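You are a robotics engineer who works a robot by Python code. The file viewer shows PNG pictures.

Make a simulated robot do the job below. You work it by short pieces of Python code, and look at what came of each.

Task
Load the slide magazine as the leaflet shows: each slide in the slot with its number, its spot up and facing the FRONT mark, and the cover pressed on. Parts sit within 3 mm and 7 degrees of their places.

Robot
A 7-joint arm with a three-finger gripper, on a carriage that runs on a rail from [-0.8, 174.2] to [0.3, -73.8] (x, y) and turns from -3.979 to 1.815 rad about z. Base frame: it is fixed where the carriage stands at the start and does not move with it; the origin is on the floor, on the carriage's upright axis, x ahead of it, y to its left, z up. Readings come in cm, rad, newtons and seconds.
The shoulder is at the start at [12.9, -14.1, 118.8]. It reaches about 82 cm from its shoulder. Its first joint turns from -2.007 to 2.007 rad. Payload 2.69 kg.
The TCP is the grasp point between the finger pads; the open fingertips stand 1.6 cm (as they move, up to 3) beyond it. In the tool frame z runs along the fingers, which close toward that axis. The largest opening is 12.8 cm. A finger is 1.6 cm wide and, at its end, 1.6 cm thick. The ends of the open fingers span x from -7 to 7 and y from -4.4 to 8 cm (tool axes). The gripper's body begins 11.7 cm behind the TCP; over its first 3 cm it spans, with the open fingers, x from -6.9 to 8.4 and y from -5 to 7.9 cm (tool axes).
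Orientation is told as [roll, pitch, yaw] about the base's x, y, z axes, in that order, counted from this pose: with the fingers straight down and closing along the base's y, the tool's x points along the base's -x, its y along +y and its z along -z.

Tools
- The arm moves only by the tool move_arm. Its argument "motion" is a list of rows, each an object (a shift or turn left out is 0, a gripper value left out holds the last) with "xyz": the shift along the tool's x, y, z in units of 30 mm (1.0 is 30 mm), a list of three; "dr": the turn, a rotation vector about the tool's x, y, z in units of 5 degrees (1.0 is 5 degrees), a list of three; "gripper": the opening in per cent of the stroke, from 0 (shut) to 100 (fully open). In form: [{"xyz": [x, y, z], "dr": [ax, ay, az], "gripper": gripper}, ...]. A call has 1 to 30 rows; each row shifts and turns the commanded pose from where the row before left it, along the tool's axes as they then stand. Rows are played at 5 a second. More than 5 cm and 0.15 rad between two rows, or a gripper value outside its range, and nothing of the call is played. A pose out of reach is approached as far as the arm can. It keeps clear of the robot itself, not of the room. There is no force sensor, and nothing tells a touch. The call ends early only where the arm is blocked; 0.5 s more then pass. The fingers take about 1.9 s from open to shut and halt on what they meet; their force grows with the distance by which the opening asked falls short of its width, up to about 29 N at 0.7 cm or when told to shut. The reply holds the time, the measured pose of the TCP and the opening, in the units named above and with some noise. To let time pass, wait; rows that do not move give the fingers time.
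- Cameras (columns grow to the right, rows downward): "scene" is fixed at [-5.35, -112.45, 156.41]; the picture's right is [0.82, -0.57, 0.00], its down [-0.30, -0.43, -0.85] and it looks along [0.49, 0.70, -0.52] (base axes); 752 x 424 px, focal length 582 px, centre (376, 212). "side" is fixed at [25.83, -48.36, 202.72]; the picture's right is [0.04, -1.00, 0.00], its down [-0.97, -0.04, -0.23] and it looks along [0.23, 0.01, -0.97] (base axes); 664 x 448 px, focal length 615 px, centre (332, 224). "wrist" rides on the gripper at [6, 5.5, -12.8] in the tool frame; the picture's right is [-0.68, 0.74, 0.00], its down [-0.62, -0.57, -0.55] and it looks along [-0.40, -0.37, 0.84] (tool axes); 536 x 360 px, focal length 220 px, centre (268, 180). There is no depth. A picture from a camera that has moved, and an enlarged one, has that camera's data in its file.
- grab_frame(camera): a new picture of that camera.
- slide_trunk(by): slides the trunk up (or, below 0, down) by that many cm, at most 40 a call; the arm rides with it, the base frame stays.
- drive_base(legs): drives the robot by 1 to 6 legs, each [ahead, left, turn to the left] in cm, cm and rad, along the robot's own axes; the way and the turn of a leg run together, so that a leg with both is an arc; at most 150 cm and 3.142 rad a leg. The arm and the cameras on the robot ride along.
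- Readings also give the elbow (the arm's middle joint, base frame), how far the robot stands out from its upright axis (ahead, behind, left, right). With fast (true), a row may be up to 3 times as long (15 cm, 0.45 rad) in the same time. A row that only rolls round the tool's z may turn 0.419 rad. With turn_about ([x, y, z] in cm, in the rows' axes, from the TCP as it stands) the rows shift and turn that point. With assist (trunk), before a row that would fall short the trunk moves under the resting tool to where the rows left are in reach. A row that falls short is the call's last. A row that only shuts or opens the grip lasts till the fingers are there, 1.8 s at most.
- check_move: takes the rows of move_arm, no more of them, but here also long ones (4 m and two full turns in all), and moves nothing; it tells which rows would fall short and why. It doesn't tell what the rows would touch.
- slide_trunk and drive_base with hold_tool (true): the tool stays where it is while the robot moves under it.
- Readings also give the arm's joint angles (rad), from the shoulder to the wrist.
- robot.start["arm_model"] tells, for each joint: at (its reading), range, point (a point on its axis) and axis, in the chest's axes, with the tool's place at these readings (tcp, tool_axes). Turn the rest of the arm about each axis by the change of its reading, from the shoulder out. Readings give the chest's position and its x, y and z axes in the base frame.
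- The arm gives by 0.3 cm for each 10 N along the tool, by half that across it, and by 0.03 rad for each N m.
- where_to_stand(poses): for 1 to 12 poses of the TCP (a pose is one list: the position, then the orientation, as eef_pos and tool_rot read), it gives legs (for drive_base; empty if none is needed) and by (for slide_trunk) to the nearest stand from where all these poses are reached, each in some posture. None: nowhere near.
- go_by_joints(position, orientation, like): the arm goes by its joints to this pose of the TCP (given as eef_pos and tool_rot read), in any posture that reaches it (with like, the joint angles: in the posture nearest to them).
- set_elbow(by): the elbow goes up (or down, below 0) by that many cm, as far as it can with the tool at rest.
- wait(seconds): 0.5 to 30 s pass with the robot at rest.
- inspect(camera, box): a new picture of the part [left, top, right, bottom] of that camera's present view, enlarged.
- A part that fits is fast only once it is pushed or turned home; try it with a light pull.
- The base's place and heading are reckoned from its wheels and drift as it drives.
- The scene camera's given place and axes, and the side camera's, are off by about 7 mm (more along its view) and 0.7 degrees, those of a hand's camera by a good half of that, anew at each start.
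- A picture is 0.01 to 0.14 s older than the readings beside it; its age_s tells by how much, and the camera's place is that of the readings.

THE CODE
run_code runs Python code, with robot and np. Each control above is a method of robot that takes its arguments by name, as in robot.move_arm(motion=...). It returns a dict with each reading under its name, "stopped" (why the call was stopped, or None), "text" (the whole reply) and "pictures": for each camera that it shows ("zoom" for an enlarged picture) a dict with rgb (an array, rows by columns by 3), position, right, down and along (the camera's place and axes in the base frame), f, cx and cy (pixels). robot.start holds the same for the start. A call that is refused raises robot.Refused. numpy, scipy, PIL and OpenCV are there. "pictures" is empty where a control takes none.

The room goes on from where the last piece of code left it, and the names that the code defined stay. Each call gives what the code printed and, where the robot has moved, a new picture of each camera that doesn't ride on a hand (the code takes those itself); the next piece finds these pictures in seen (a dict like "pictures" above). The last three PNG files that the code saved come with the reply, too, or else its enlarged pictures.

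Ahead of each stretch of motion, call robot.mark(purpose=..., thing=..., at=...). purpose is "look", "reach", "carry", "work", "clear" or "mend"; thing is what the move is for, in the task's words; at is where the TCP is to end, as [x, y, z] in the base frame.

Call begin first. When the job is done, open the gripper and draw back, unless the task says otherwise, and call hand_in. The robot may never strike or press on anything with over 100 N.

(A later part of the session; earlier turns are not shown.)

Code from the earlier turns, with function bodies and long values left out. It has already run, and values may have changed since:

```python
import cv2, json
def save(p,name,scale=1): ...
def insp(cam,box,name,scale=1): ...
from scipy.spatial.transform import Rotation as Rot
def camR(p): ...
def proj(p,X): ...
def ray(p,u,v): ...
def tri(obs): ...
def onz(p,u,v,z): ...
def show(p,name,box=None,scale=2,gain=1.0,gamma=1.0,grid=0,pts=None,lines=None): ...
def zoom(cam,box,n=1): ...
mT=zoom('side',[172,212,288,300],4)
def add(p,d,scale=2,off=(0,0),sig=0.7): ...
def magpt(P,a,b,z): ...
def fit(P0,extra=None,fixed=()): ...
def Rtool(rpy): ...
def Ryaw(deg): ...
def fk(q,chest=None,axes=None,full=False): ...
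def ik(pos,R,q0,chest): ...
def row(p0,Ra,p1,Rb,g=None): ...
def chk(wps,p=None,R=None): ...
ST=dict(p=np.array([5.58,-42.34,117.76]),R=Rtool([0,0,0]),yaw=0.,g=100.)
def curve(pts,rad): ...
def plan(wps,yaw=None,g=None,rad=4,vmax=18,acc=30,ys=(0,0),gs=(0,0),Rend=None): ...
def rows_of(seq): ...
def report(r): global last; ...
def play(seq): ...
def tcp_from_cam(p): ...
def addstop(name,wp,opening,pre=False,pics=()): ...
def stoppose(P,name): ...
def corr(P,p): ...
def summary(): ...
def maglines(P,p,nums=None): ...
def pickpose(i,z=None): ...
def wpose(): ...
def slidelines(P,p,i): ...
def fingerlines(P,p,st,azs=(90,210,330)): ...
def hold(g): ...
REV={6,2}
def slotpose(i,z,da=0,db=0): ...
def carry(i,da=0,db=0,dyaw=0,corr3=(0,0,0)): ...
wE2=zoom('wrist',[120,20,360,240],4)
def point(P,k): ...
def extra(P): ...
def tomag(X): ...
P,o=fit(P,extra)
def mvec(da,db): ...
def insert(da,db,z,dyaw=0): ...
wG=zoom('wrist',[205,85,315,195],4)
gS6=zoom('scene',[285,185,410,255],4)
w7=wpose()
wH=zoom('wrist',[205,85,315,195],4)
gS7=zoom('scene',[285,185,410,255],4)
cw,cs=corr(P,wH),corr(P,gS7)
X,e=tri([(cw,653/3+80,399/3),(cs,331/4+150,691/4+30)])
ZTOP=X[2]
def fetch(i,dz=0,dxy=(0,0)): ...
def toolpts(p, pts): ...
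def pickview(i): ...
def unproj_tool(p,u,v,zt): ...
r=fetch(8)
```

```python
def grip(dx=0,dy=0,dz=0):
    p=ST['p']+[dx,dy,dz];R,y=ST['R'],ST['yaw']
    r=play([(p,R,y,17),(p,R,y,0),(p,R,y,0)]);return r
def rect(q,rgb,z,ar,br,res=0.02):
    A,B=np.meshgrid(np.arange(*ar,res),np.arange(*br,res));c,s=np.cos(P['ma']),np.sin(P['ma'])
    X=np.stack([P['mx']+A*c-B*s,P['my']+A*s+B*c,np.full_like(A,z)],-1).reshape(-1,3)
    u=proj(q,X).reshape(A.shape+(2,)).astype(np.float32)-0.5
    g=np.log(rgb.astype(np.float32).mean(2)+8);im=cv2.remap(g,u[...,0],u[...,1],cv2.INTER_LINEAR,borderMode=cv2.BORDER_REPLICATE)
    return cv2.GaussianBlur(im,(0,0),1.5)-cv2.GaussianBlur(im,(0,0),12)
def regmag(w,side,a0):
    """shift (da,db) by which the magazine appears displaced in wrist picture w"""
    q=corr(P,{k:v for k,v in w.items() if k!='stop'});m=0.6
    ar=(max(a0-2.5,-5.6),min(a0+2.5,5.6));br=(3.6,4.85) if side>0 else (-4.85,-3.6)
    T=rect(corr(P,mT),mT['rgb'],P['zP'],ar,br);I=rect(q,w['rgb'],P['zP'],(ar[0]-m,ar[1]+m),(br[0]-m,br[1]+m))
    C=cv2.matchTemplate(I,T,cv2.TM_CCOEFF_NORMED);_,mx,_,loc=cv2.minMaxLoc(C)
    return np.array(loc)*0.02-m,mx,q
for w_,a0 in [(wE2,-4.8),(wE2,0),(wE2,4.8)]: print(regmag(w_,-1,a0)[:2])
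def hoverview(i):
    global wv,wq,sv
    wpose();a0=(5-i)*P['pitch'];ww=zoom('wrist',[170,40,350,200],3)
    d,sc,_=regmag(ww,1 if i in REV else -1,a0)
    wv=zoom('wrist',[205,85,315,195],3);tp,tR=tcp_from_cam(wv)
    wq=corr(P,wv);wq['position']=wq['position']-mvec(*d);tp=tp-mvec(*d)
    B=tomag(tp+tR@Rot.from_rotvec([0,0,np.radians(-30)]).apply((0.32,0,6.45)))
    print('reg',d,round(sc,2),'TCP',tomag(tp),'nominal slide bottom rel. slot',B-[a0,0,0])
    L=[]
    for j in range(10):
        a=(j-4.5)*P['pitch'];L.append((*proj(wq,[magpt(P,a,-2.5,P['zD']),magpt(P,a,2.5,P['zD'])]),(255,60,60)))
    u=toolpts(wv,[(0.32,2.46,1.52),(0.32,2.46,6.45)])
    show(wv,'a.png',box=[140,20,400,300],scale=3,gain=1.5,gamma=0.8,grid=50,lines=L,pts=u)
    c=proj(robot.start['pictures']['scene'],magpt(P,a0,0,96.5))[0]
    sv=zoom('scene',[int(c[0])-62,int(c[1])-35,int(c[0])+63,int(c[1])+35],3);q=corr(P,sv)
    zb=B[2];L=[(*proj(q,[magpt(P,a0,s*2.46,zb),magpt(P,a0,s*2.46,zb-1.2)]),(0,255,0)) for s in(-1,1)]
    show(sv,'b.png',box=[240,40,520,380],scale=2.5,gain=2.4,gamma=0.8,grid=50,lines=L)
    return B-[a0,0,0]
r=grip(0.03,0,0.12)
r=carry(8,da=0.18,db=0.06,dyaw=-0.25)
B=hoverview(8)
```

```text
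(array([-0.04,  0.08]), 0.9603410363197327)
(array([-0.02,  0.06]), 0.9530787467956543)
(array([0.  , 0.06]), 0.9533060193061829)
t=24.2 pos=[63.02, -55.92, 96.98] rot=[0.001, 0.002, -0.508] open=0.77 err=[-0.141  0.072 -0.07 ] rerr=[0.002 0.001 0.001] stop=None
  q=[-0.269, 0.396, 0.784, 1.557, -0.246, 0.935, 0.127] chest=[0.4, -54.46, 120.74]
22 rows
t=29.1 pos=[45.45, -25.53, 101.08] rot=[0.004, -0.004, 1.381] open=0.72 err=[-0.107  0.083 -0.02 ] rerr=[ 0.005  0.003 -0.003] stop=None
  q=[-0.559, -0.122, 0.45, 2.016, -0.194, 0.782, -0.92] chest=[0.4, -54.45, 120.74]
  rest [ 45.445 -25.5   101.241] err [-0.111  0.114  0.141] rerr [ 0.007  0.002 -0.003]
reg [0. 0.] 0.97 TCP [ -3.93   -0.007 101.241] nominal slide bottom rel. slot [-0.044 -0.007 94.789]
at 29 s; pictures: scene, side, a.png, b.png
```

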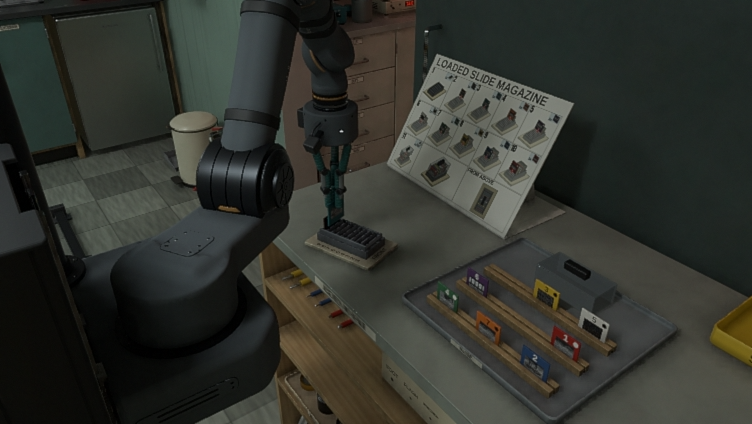

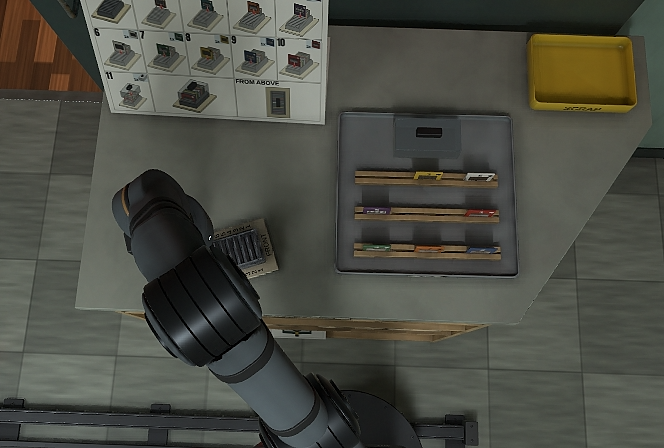

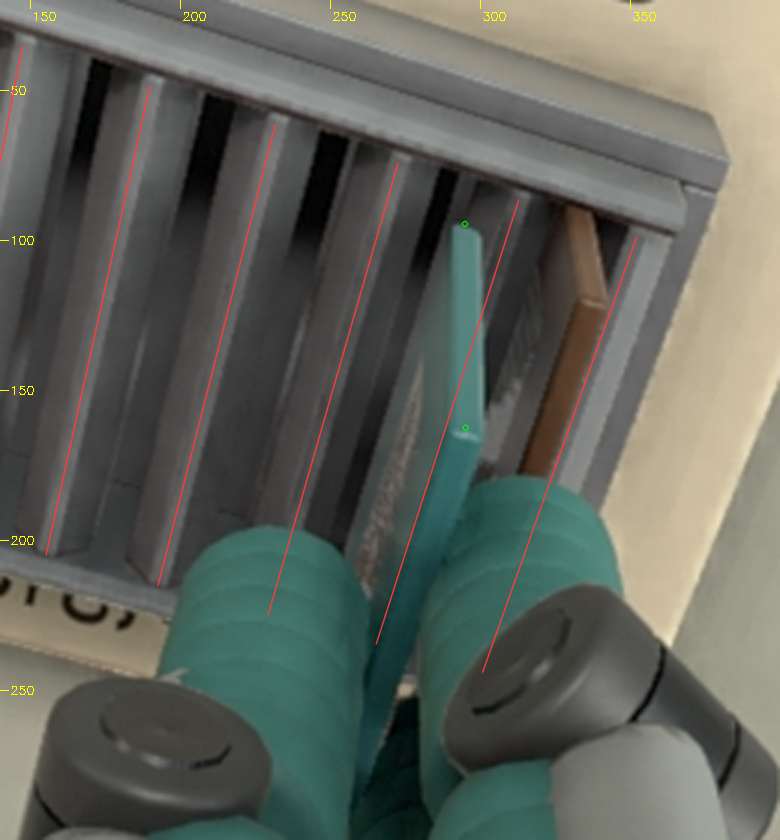

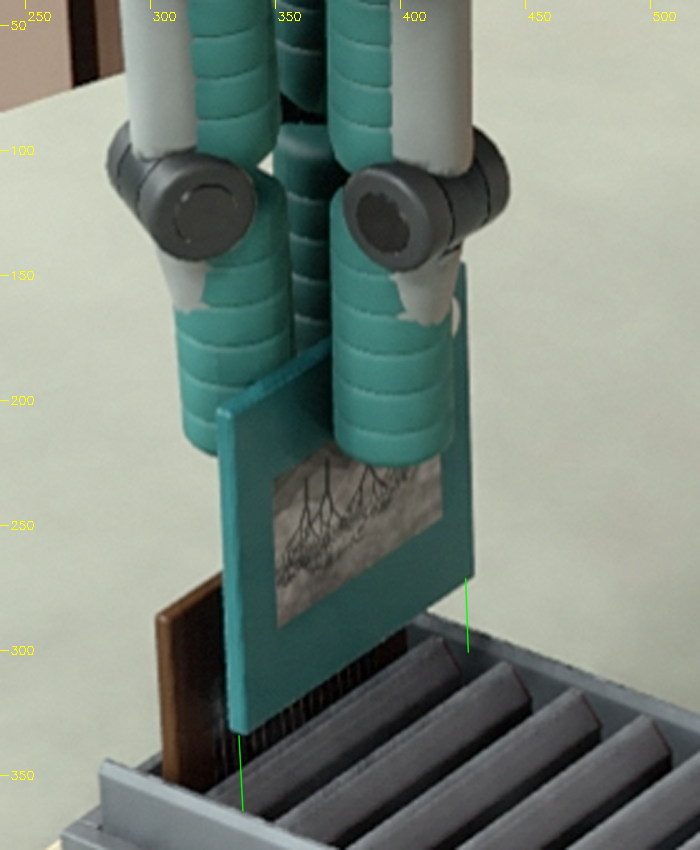

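```python
ZR=99.28
def seatview(i):
    global sv2,wv2
    a0=(5-i)*P['pitch'];wv2=zoom('wrist',[205,85,315,195],3)
    sv2=zoom('scene',[290,190,415,260],3);q=corr(P,sv2)
    pts=[proj(q,magpt(P,(5-k)*P['pitch'],-2.46,ZTOP))[0] for k in range(9,i-1,-1)]
    show(wv2,'a.png',box=[120,20,420,330],scale=2.5,gain=1.5,gamma=0.8,grid=50)
    show(sv2,'b.png',box=[140,20,600,390],scale=2.2,gain=2.4,gamma=0.8,grid=50,pts=pts)
def place(i,da,db,dyaw=0,z=None):
    z=ZR if z is None else z
    robot.mark(purpose='carry',thing=f'slide {i}',at=[float(ST['p'][0]),float(ST['p'][1]),z])
    r=play(insert(da,db,z,dyaw))
    if r['stopped'] or abs(r['eef_pos'][2]-z)>0.4: print('NOT RELEASED');return r
    robot.mark(purpose='clear',thing=f'slide {i}',at=ST['p'].tolist())
    return play([hold(13),hold(13)])
r=place(8,0.02,-0.02);seatview(8)
```

```text
t=30.5 pos=[45.32, -25.61, 99.31] rot=[0.004, -0.003, 1.383] open=0.72 err=[-0.224  0.029  0.03 ] rerr=[ 0.004  0.003 -0.001] stop=None
  q=[-0.559, -0.122, 0.497, 2.037, -0.173, 0.705, -0.897] chest=[0.39, -54.47, 120.74]
t=31.3 pos=[45.33, -25.61, 99.3] rot=[0.004, -0.005, 1.38] open=1.66 err=[-0.214  0.029  0.02 ] rerr=[ 0.006  0.003 -0.004] stop=None
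  q=[-0.559, -0.122, 0.497, 2.037, -0.171, 0.705, -0.899] chest=[0.4, -54.46, 120.74]
at 31 s; pictures: scene, side, a.png, b.png
```

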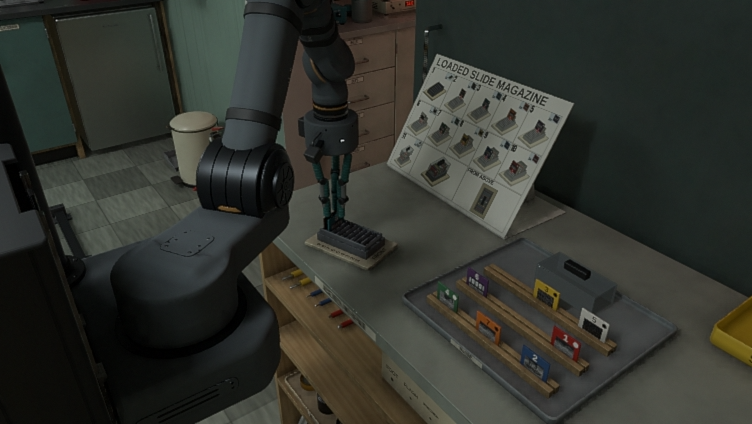

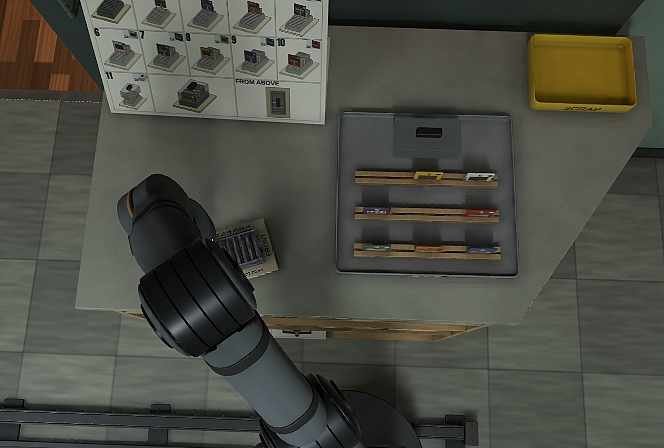

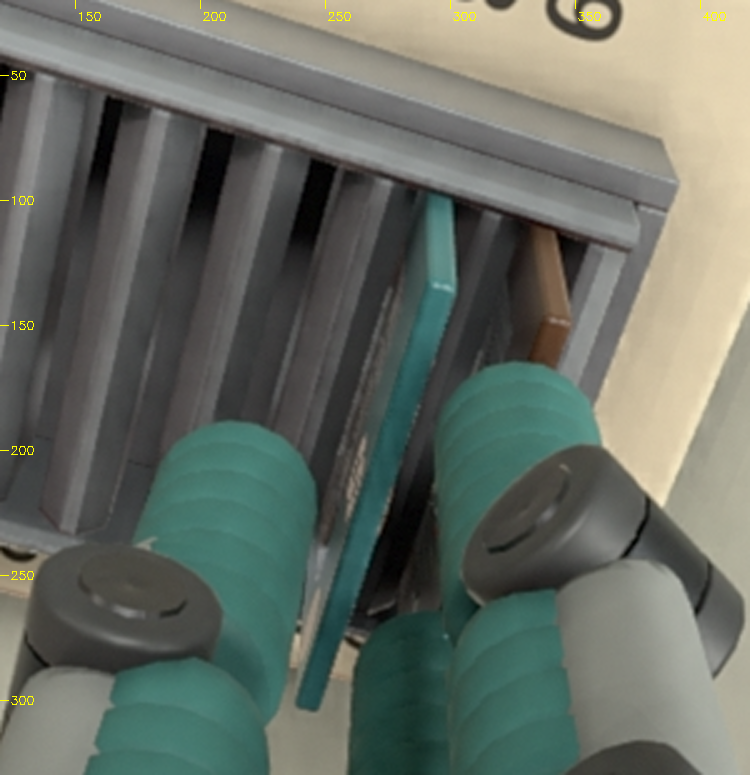

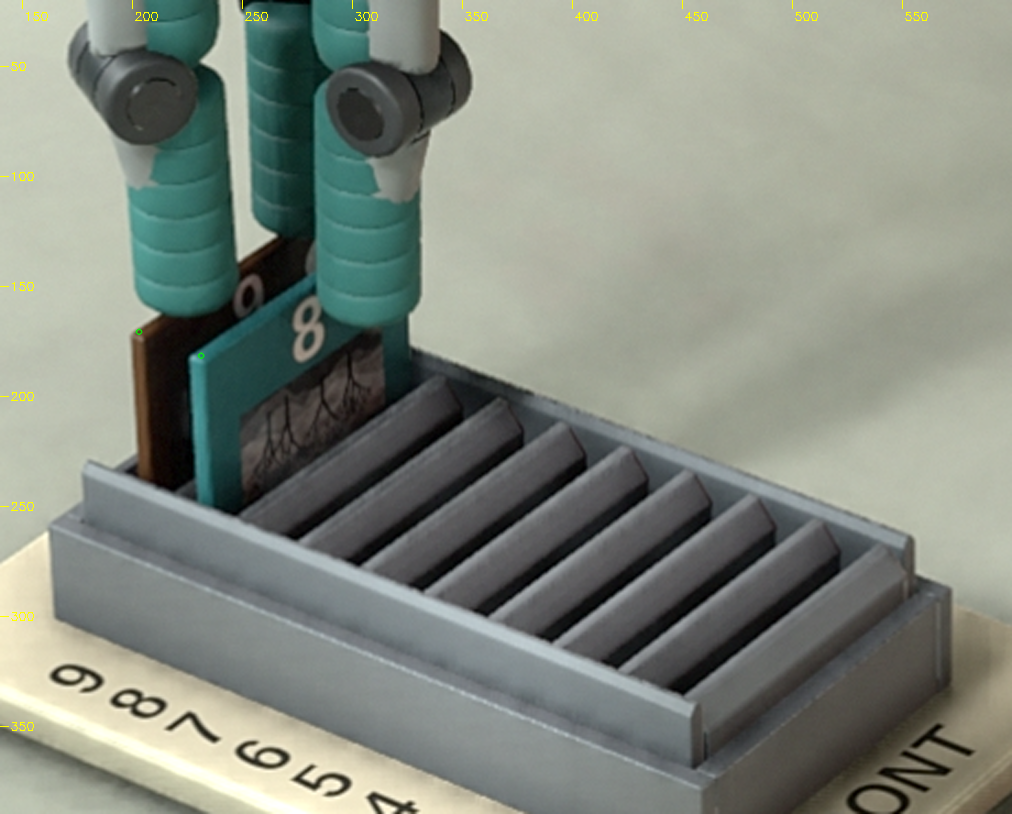

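```python
r=fetch(7,dz=0.08,dxy=(0.03,0));wp=pickview(7)
```

```text
22 rows
t=36.1 pos=[48.99, -65.59, 97.01] rot=[-0.001, 0.009, -0.506] open=3.23 err=[-0.267  0.13   0.   ] rerr=[0.003 0.008 0.003] stop=None
  q=[-0.11, 0.545, 0.496, 2.189, -0.136, 0.538, -0.07] chest=[0.4, -54.46, 120.71]
  rest [ 49.164 -65.665  97.191] err [-0.093  0.055  0.181] rerr [0.002 0.005 0.   ]
at 36 s; pictures: scene, side, a.png
```

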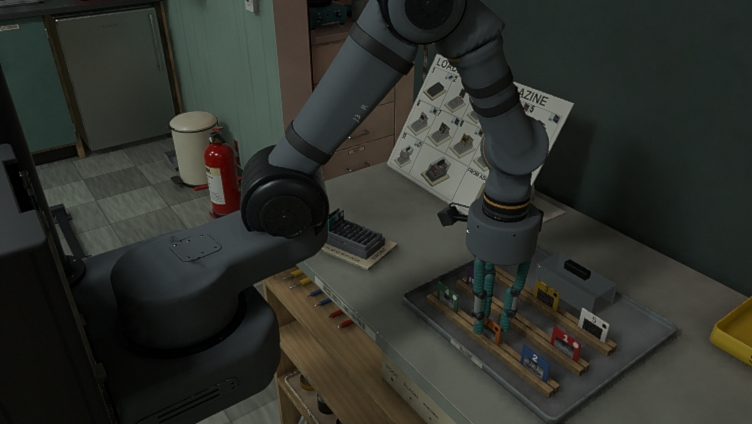

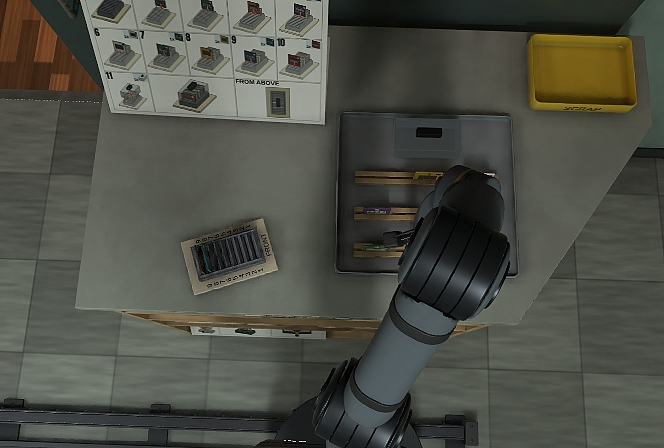

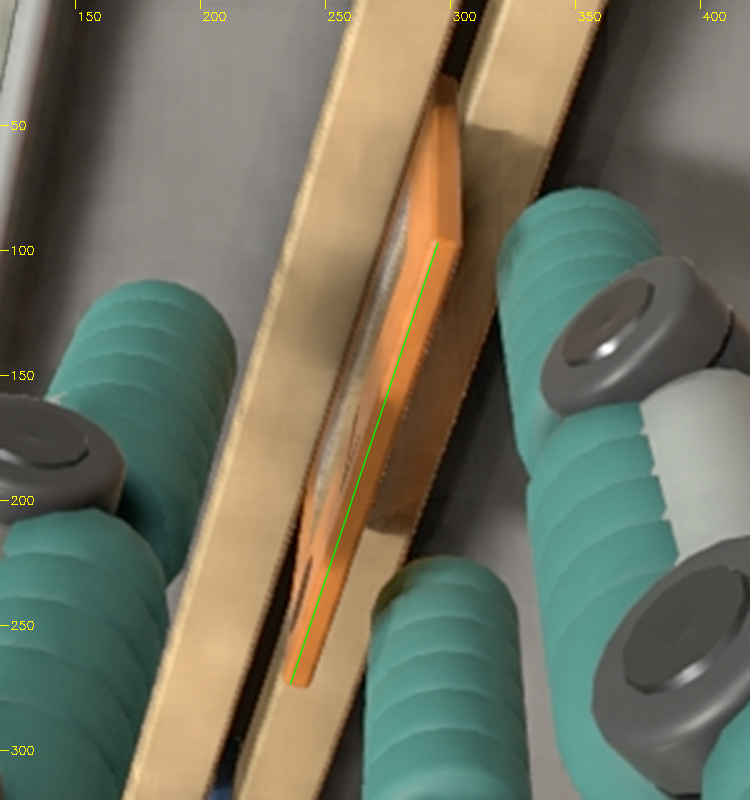

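```python
r=grip(0.07,0,-0.03)
r=carry(7,da=0.21,db=0.08,dyaw=-0.15)
B=hoverview(7)
```

```text
t=37.6 pos=[49.16, -65.72, 97.11] rot=[-0.001, 0.009, -0.506] open=0.75 err=[-0.167 -0.     0.13 ] rerr=[0.003 0.008 0.003] stop=None
  q=[-0.112, 0.543, 0.499, 2.182, -0.138, 0.543, -0.066] chest=[0.39, -54.46, 120.71]
22 rows
t=42.4 pos=[45.63, -26.64, 101.08] rot=[0.002, -0.002, 1.385] open=0.69 err=[-0.359  0.13  -0.02 ] rerr=[ 0.002  0.002 -0.001] stop=None
  q=[-0.541, -0.112, 0.443, 2.032, -0.195, 0.777, -0.946] chest=[0.4, -54.47, 120.71]
  rest [ 45.936 -26.834 101.225] err [-0.053 -0.063  0.125] rerr [ 0.002  0.003 -0.002]
reg [0.14 0.04] 0.97 TCP [ -2.649  -0.032 101.225] nominal slide bottom rel. slot [ 0.061 -0.044 94.774]
at 42 s; pictures: scene, side, a.png, b.png
```

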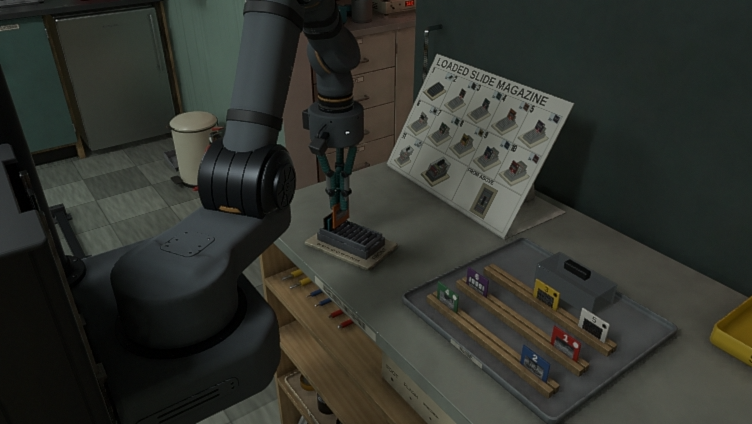

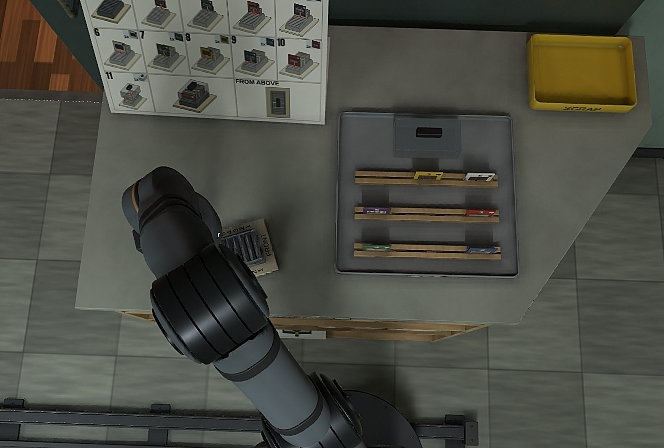

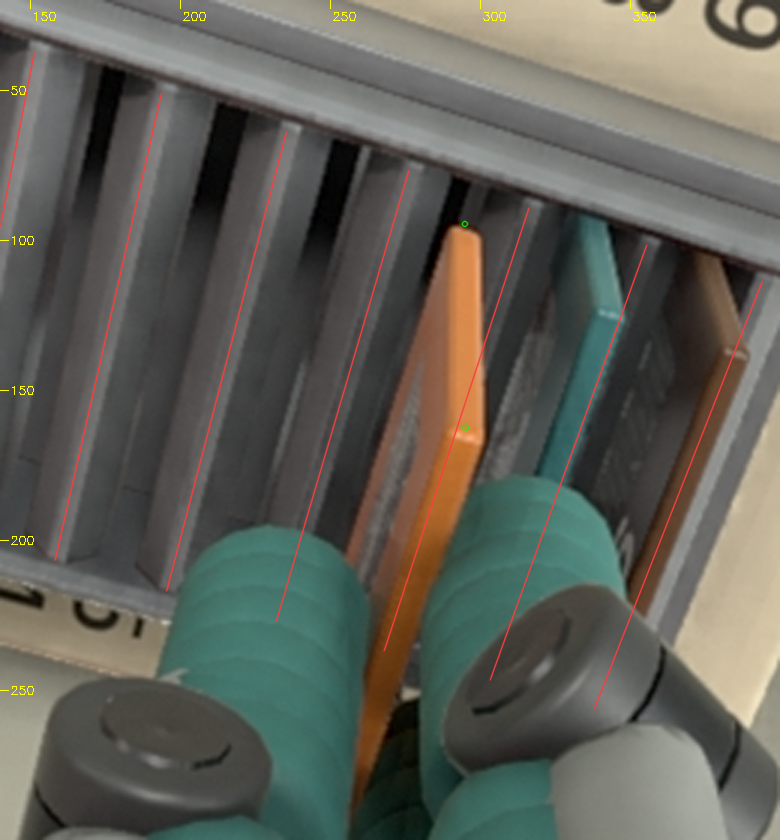

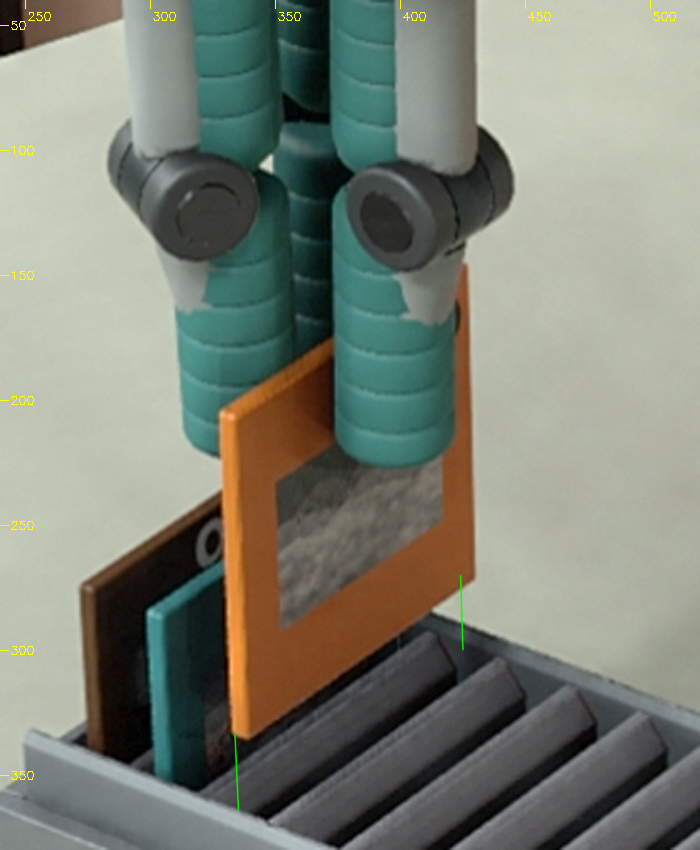

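```python
r=place(7,-0.06,0.03);seatview(7)
```

```text
t=43.7 pos=[45.76, -26.68, 99.22] rot=[0.004, 0.0, 1.385] open=0.69 err=[-0.237  0.024 -0.06 ] rerr=[ 0.001  0.004 -0.001] stop=None
  q=[-0.541, -0.112, 0.492, 2.047, -0.173, 0.703, -0.927] chest=[0.4, -54.46, 120.71]
t=44.5 pos=[45.8, -26.61, 99.24] rot=[0.004, -0.002, 1.385] open=1.64 err=[-0.197  0.094 -0.04 ] rerr=[ 0.003  0.004 -0.001] stop=None
  q=[-0.543, -0.112, 0.492, 2.044, -0.175, 0.705, -0.925] chest=[0.4, -54.46, 120.71]
at 45 s; pictures: scene, side, a.png, b.png
```

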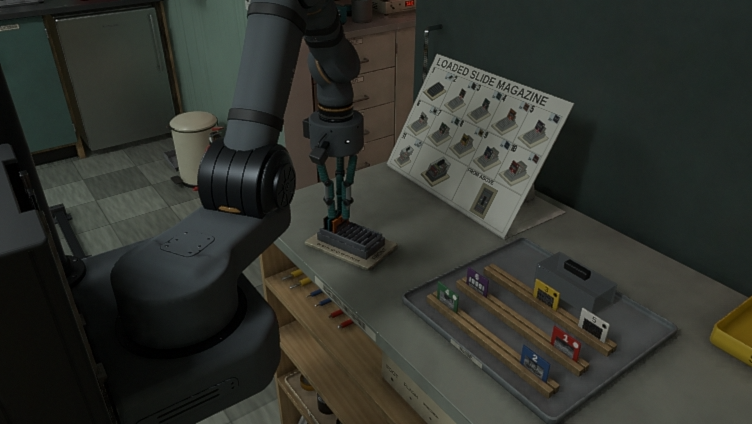

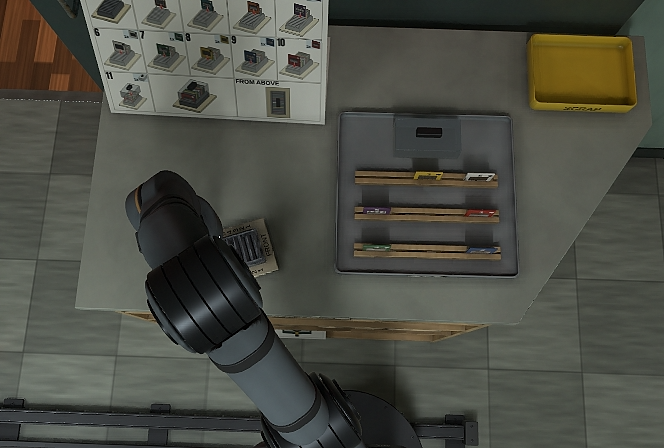

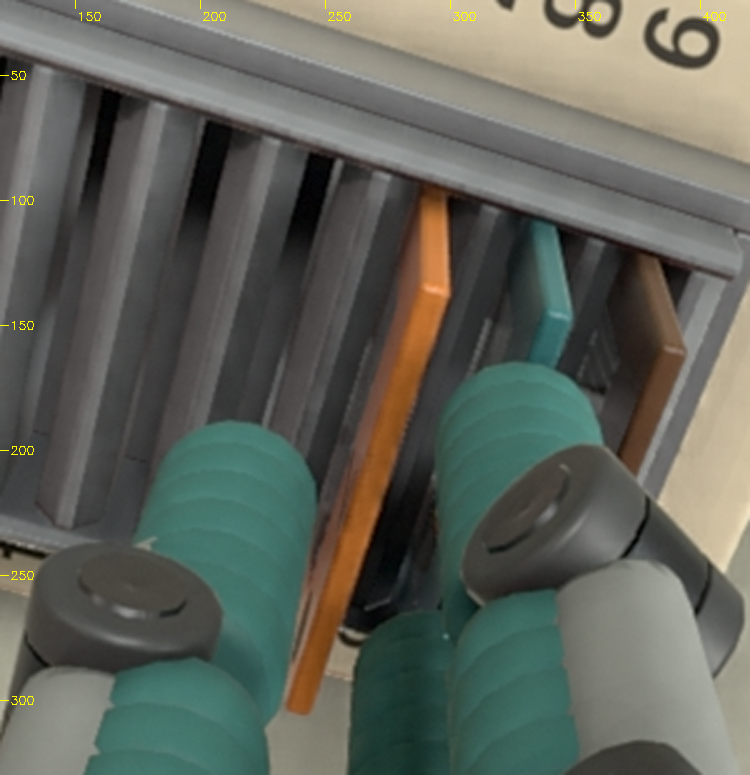

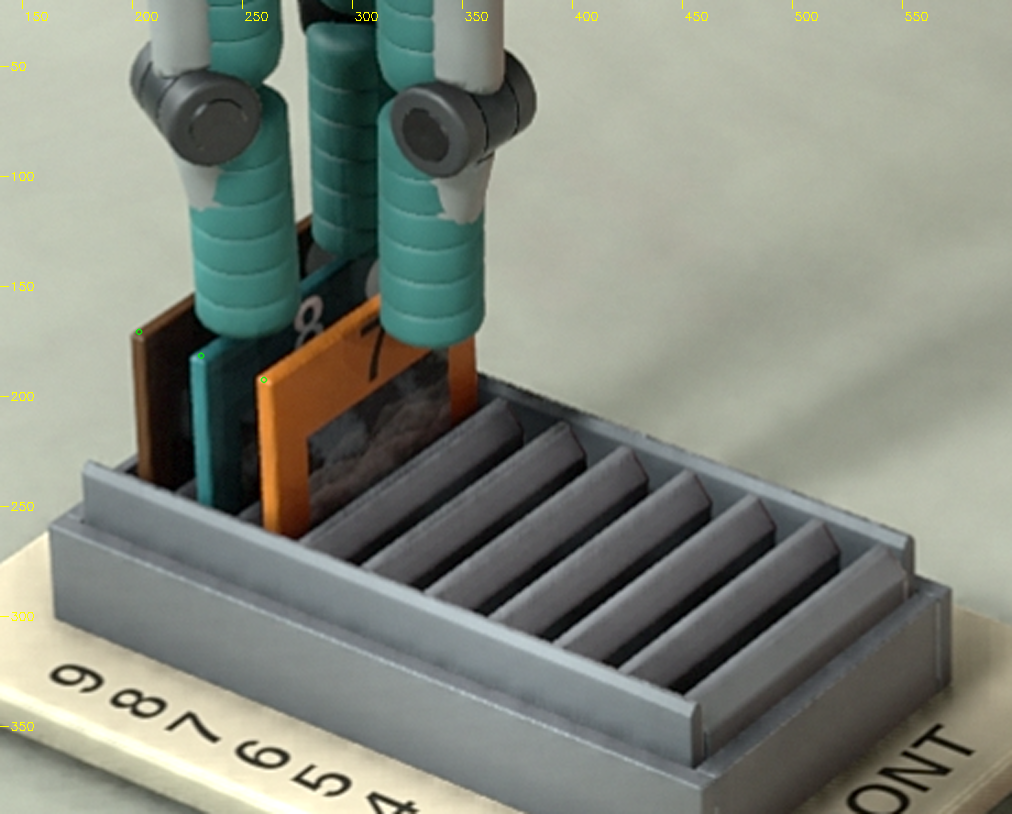

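```python
r=fetch(6,dz=0.07,dxy=(0.09,0));wp=pickview(6)
```

```text
21 rows
t=49.2 pos=[56.06, -55.95, 96.85] rot=[-0.001, 0.007, -0.513] open=3.19 err=[-0.147  0.153 -0.15 ] rerr=[ 0.003  0.007 -0.004] stop=None
  q=[-0.29, 0.454, 0.613, 1.932, -0.178, 0.702, 0.159] chest=[0.4, -54.44, 120.67]
  rest [ 56.14  -55.898  97.078] err [-0.066  0.205  0.078] rerr [ 0.003  0.006 -0.003]
at 49 s; pictures: scene, side, a.png
```

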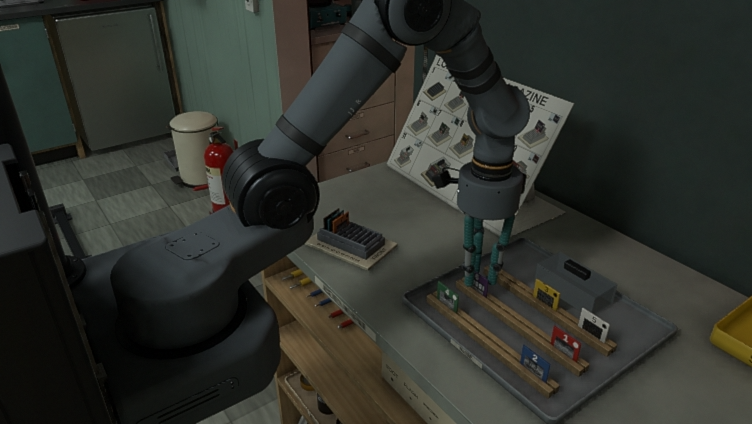

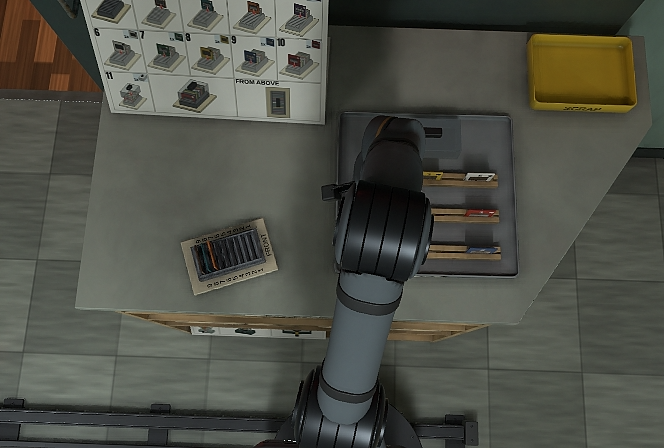

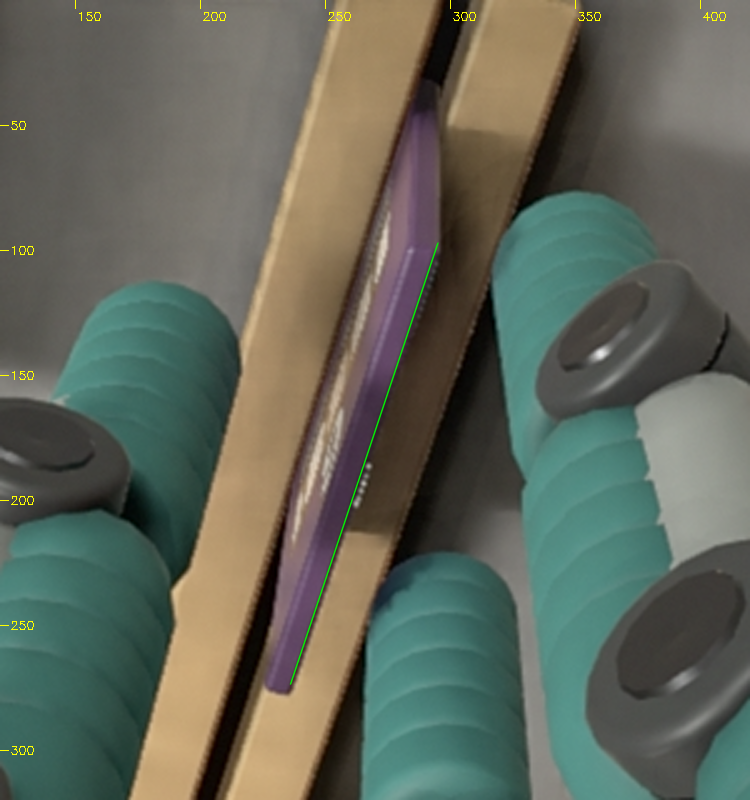

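```python
r=grip(-0.09,-0.06,0.03)
r=carry(6,da=0.08,db=0.06,dyaw=0)
B=hoverview(6)
```

```text
t=50.5 pos=[55.95, -56.24, 97.09] rot=[-0.003, 0.004, -0.511] open=0.76 err=[-0.167 -0.077  0.06 ] rerr=[-0.001  0.005 -0.002] stop=None
  q=[-0.288, 0.456, 0.607, 1.939, -0.175, 0.698, 0.154] chest=[0.39, -54.44, 120.67]
18 rows
t=54.5 pos=[46.39, -28.39, 101.12] rot=[-0.004, 0.003, -1.746] open=0.76 err=[-0.175  0.06   0.02 ] rerr=[0.004 0.003 0.007] stop=None
  q=[-0.956, 0.545, 0.469, 1.976, -0.206, 0.81, 1.937] chest=[0.4, -54.45, 120.67]
  rest [ 46.533 -28.349 101.201] err [-0.032  0.1    0.101] rerr [0.003 0.002 0.006]
reg [0.08 0.02] 0.92 TCP [ -0.96    0.043 101.201] nominal slide bottom rel. slot [-0.095  0.034 94.752]
at 55 s; pictures: scene, side, a.png, b.png
```

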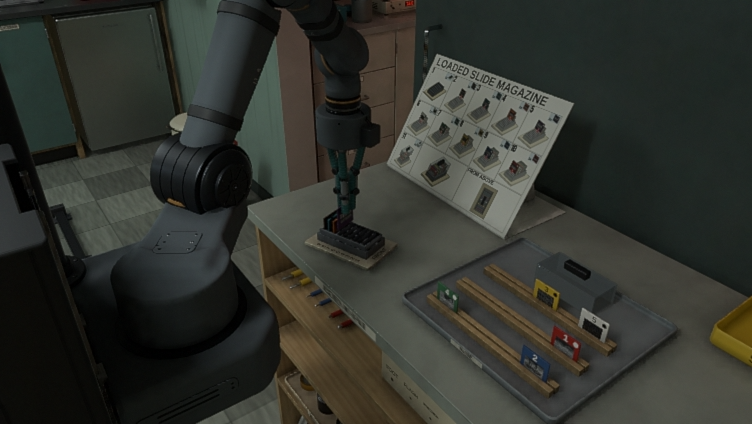

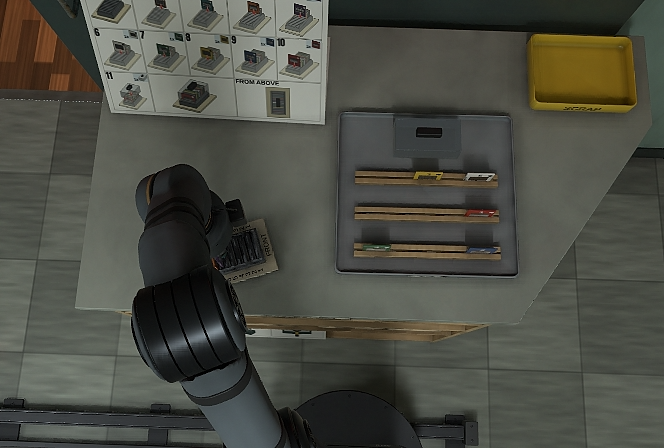

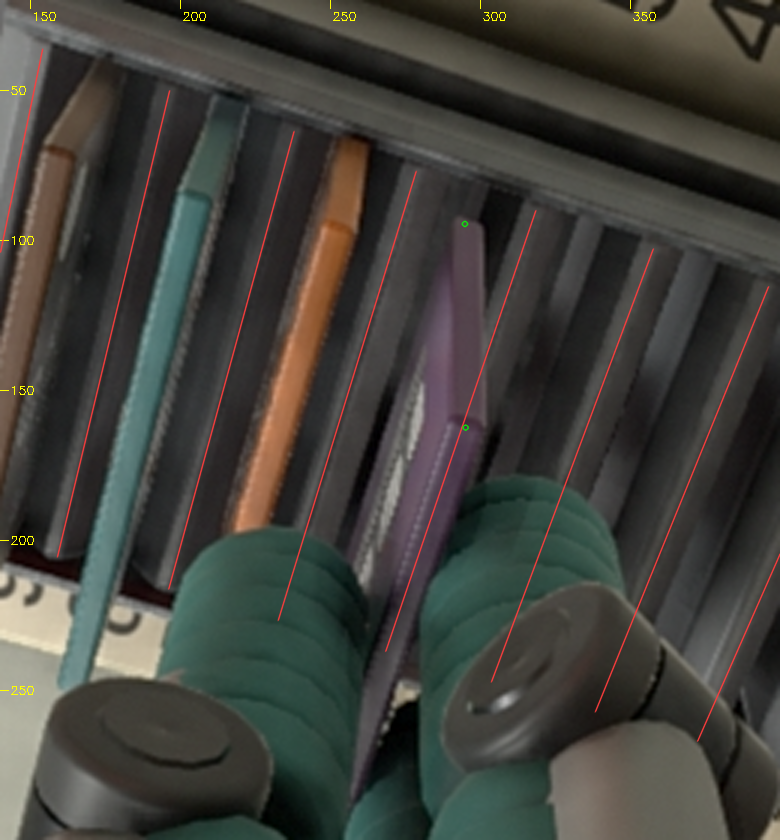

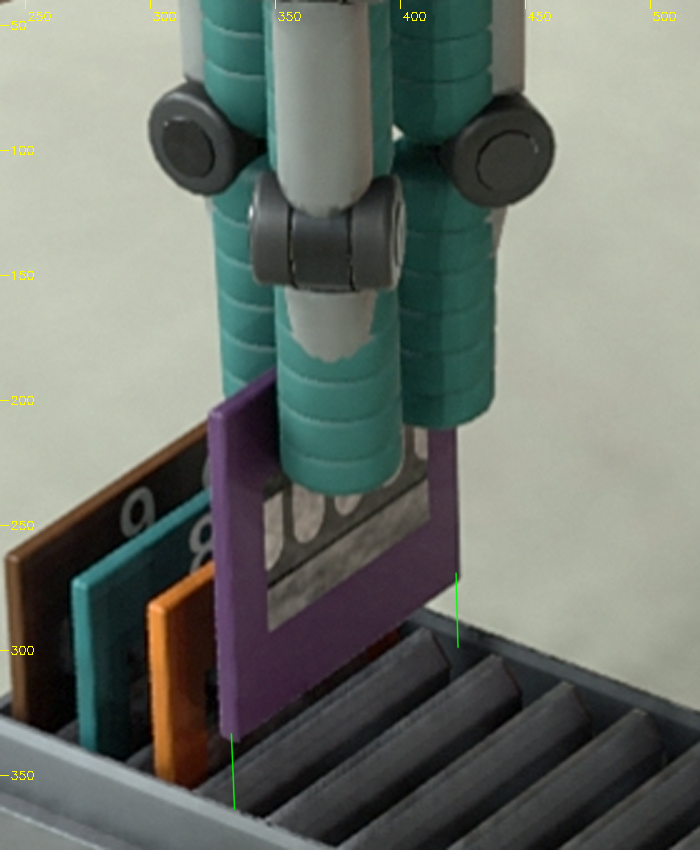

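```python
r=place(6,0.08,-0.05,-0.25,z=99.3);seatview(6)
```

```text
t=55.9 pos=[46.31, -28.36, 99.39] rot=[-0.001, 0.005, -1.755] open=0.76 err=[-0.235  0.182  0.09 ] rerr=[0.005 0.    0.002] stop=None
  q=[-0.963, 0.559, 0.513, 1.997, -0.183, 0.737, 1.958] chest=[0.4, -54.45, 120.67]
t=56.6 pos=[46.31, -28.37, 99.39] rot=[-0.001, 0.005, -1.755] open=1.63 err=[-0.235  0.172  0.09 ] rerr=[0.005 0.    0.002] stop=None
  q=[-0.963, 0.559, 0.513, 1.997, -0.183, 0.737, 1.96] chest=[0.4, -54.46, 120.67]
at 57 s; pictures: scene, side, a.png, b.png
```

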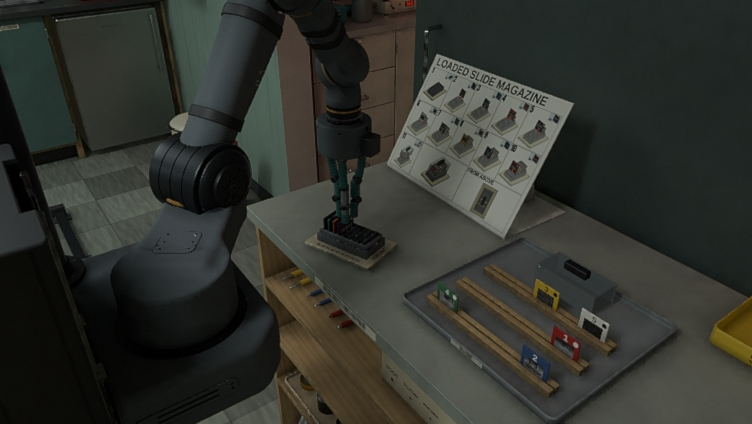

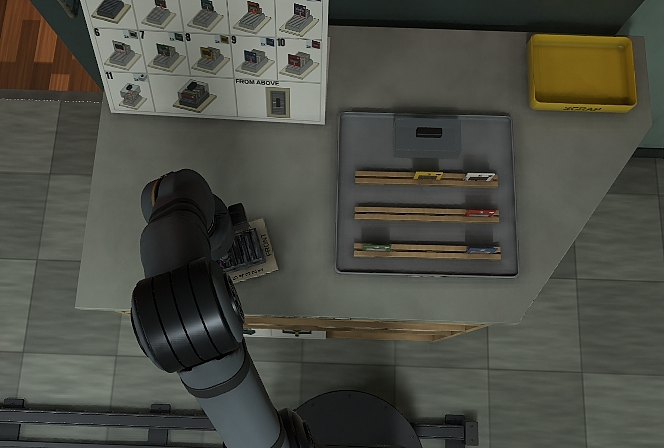

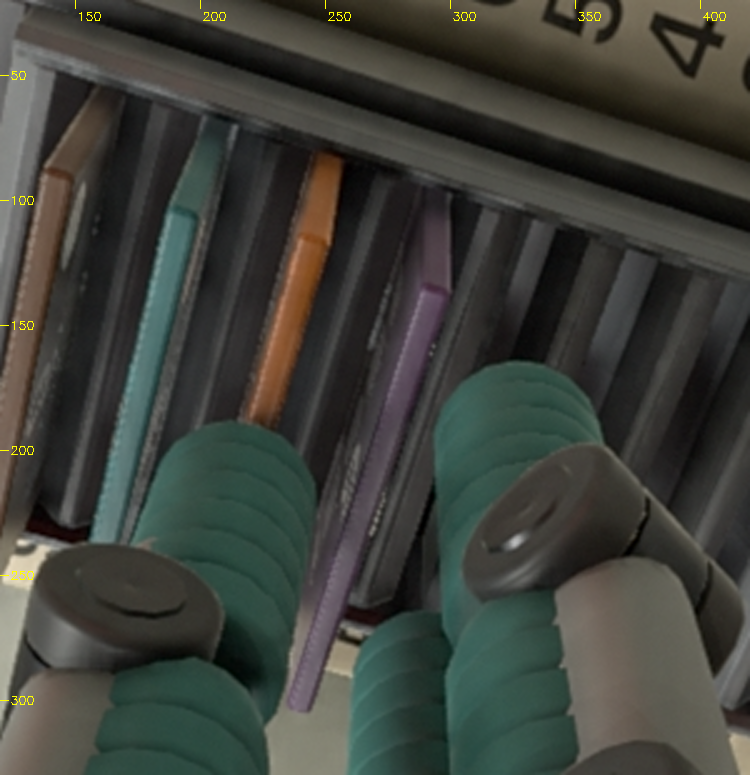

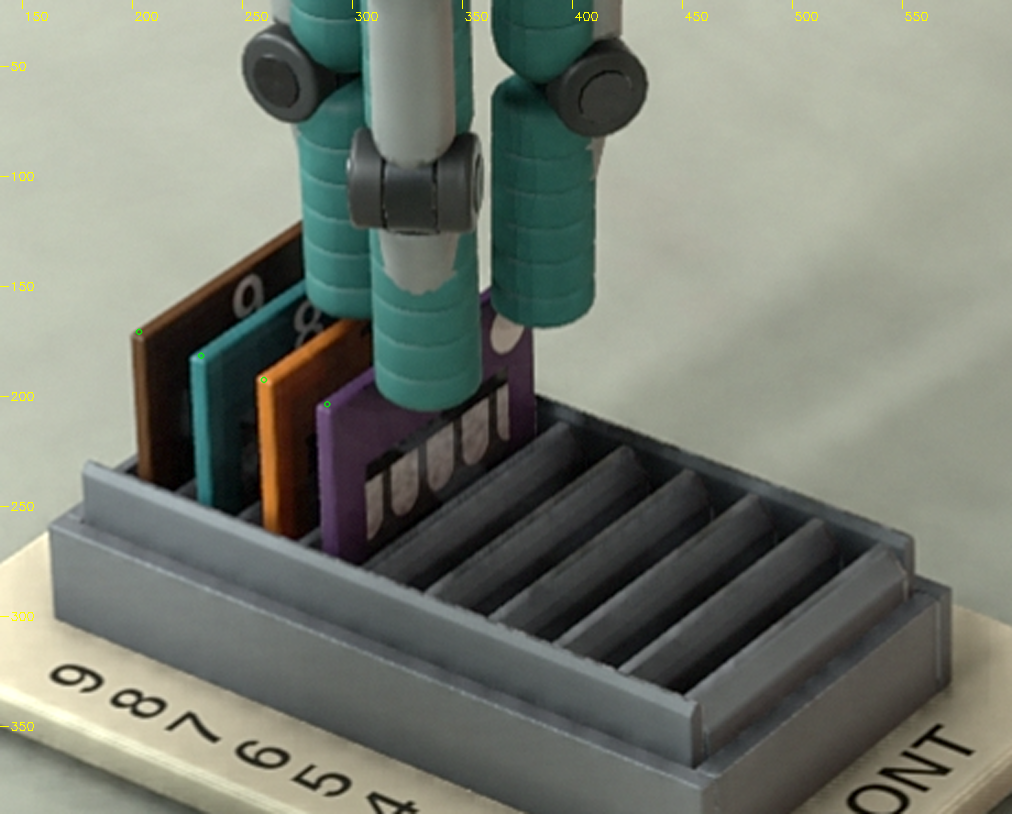

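```python
r=fetch(5,dz=0.09,dxy=(0.04,0));wp=pickview(5)
```

```text
18 rows
t=60.6 pos=[63.4, -74.75, 96.96] rot=[-0.001, 0.002, -0.513] open=3.21 err=[-0.04   0.288 -0.06 ] rerr=[ 0.     0.002 -0.004] stop=None
  q=[0.112, 0.3, 0.894, 1.314, -0.297, 1.094, -0.204] chest=[0.4, -54.46, 120.67]
  rest [ 63.427 -75.03   97.096] err [-0.013  0.008  0.076] rerr [ 0.001 -0.    -0.001]
at 61 s; pictures: scene, side, a.png
```

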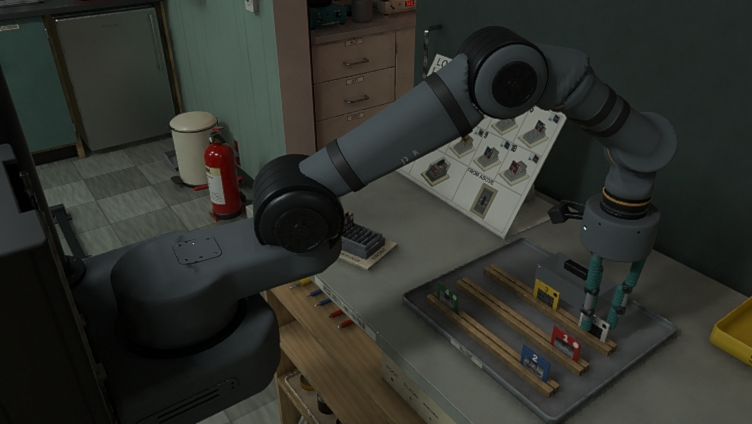

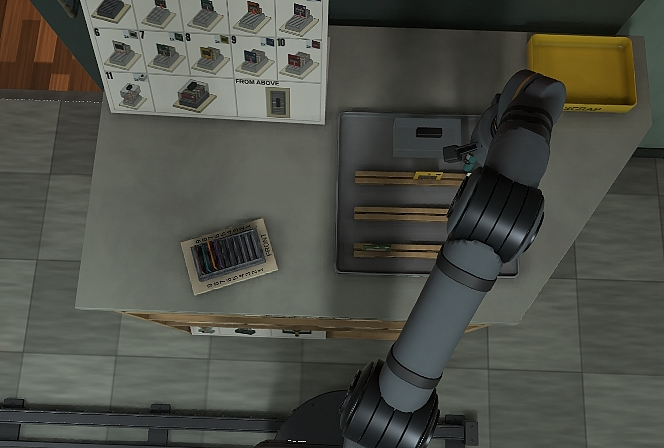

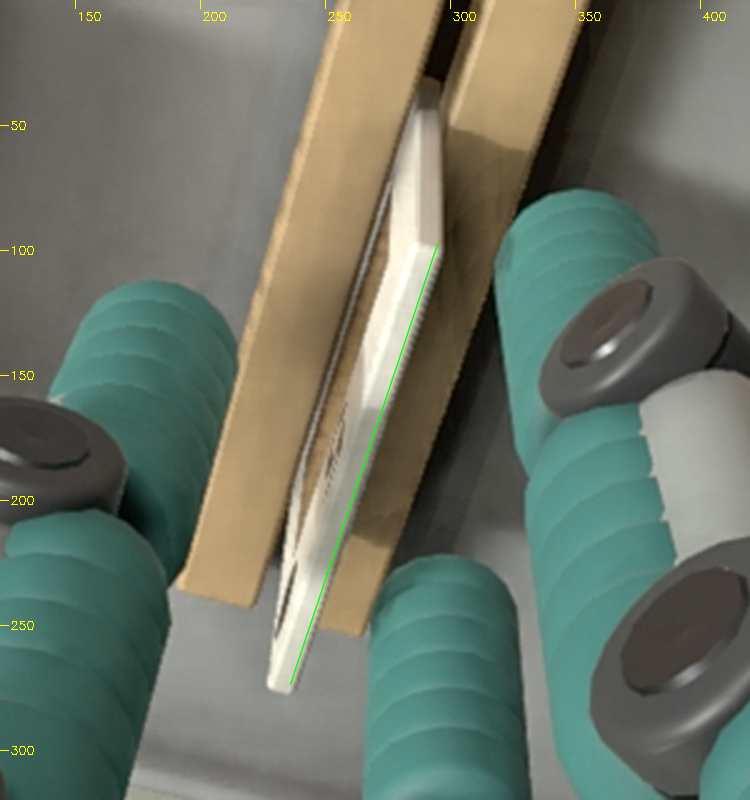

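```python
r=grip(-0.07,-0.03,0.02)
r=carry(5,da=0.18,db=0.09,dyaw=-0.1)
B=hoverview(5)
```

```text
t=62.1 pos=[63.29, -74.96, 96.98] rot=[-0.001, 0.0, -0.513] open=0.76 err=[-0.08   0.108 -0.06 ] rerr=[-0.001  0.    -0.004] stop=None
  q=[0.112, 0.305, 0.887, 1.326, -0.293, 1.086, -0.204] chest=[0.41, -54.46, 120.67]
23 rows
t=67.2 pos=[46.52, -29.05, 101.15] rot=[0.006, -0.003, 1.388] open=0.72 err=[-0.276 -0.04   0.05 ] rerr=[0.004 0.005 0.001] stop=None
  q=[-0.463, -0.155, 0.426, 2.054, -0.19, 0.77, -0.984] chest=[0.32, -54.46, 120.73]
  rest [ 46.727 -29.02  101.235] err [-0.069 -0.01   0.135] rerr [0.005 0.003 0.002]
reg [0.1  0.04] 0.97 TCP [ -0.284  -0.018 101.235] nominal slide bottom rel. slot [-0.002 -0.026 94.783]
at 67 s; pictures: scene, side, a.png, b.png
```

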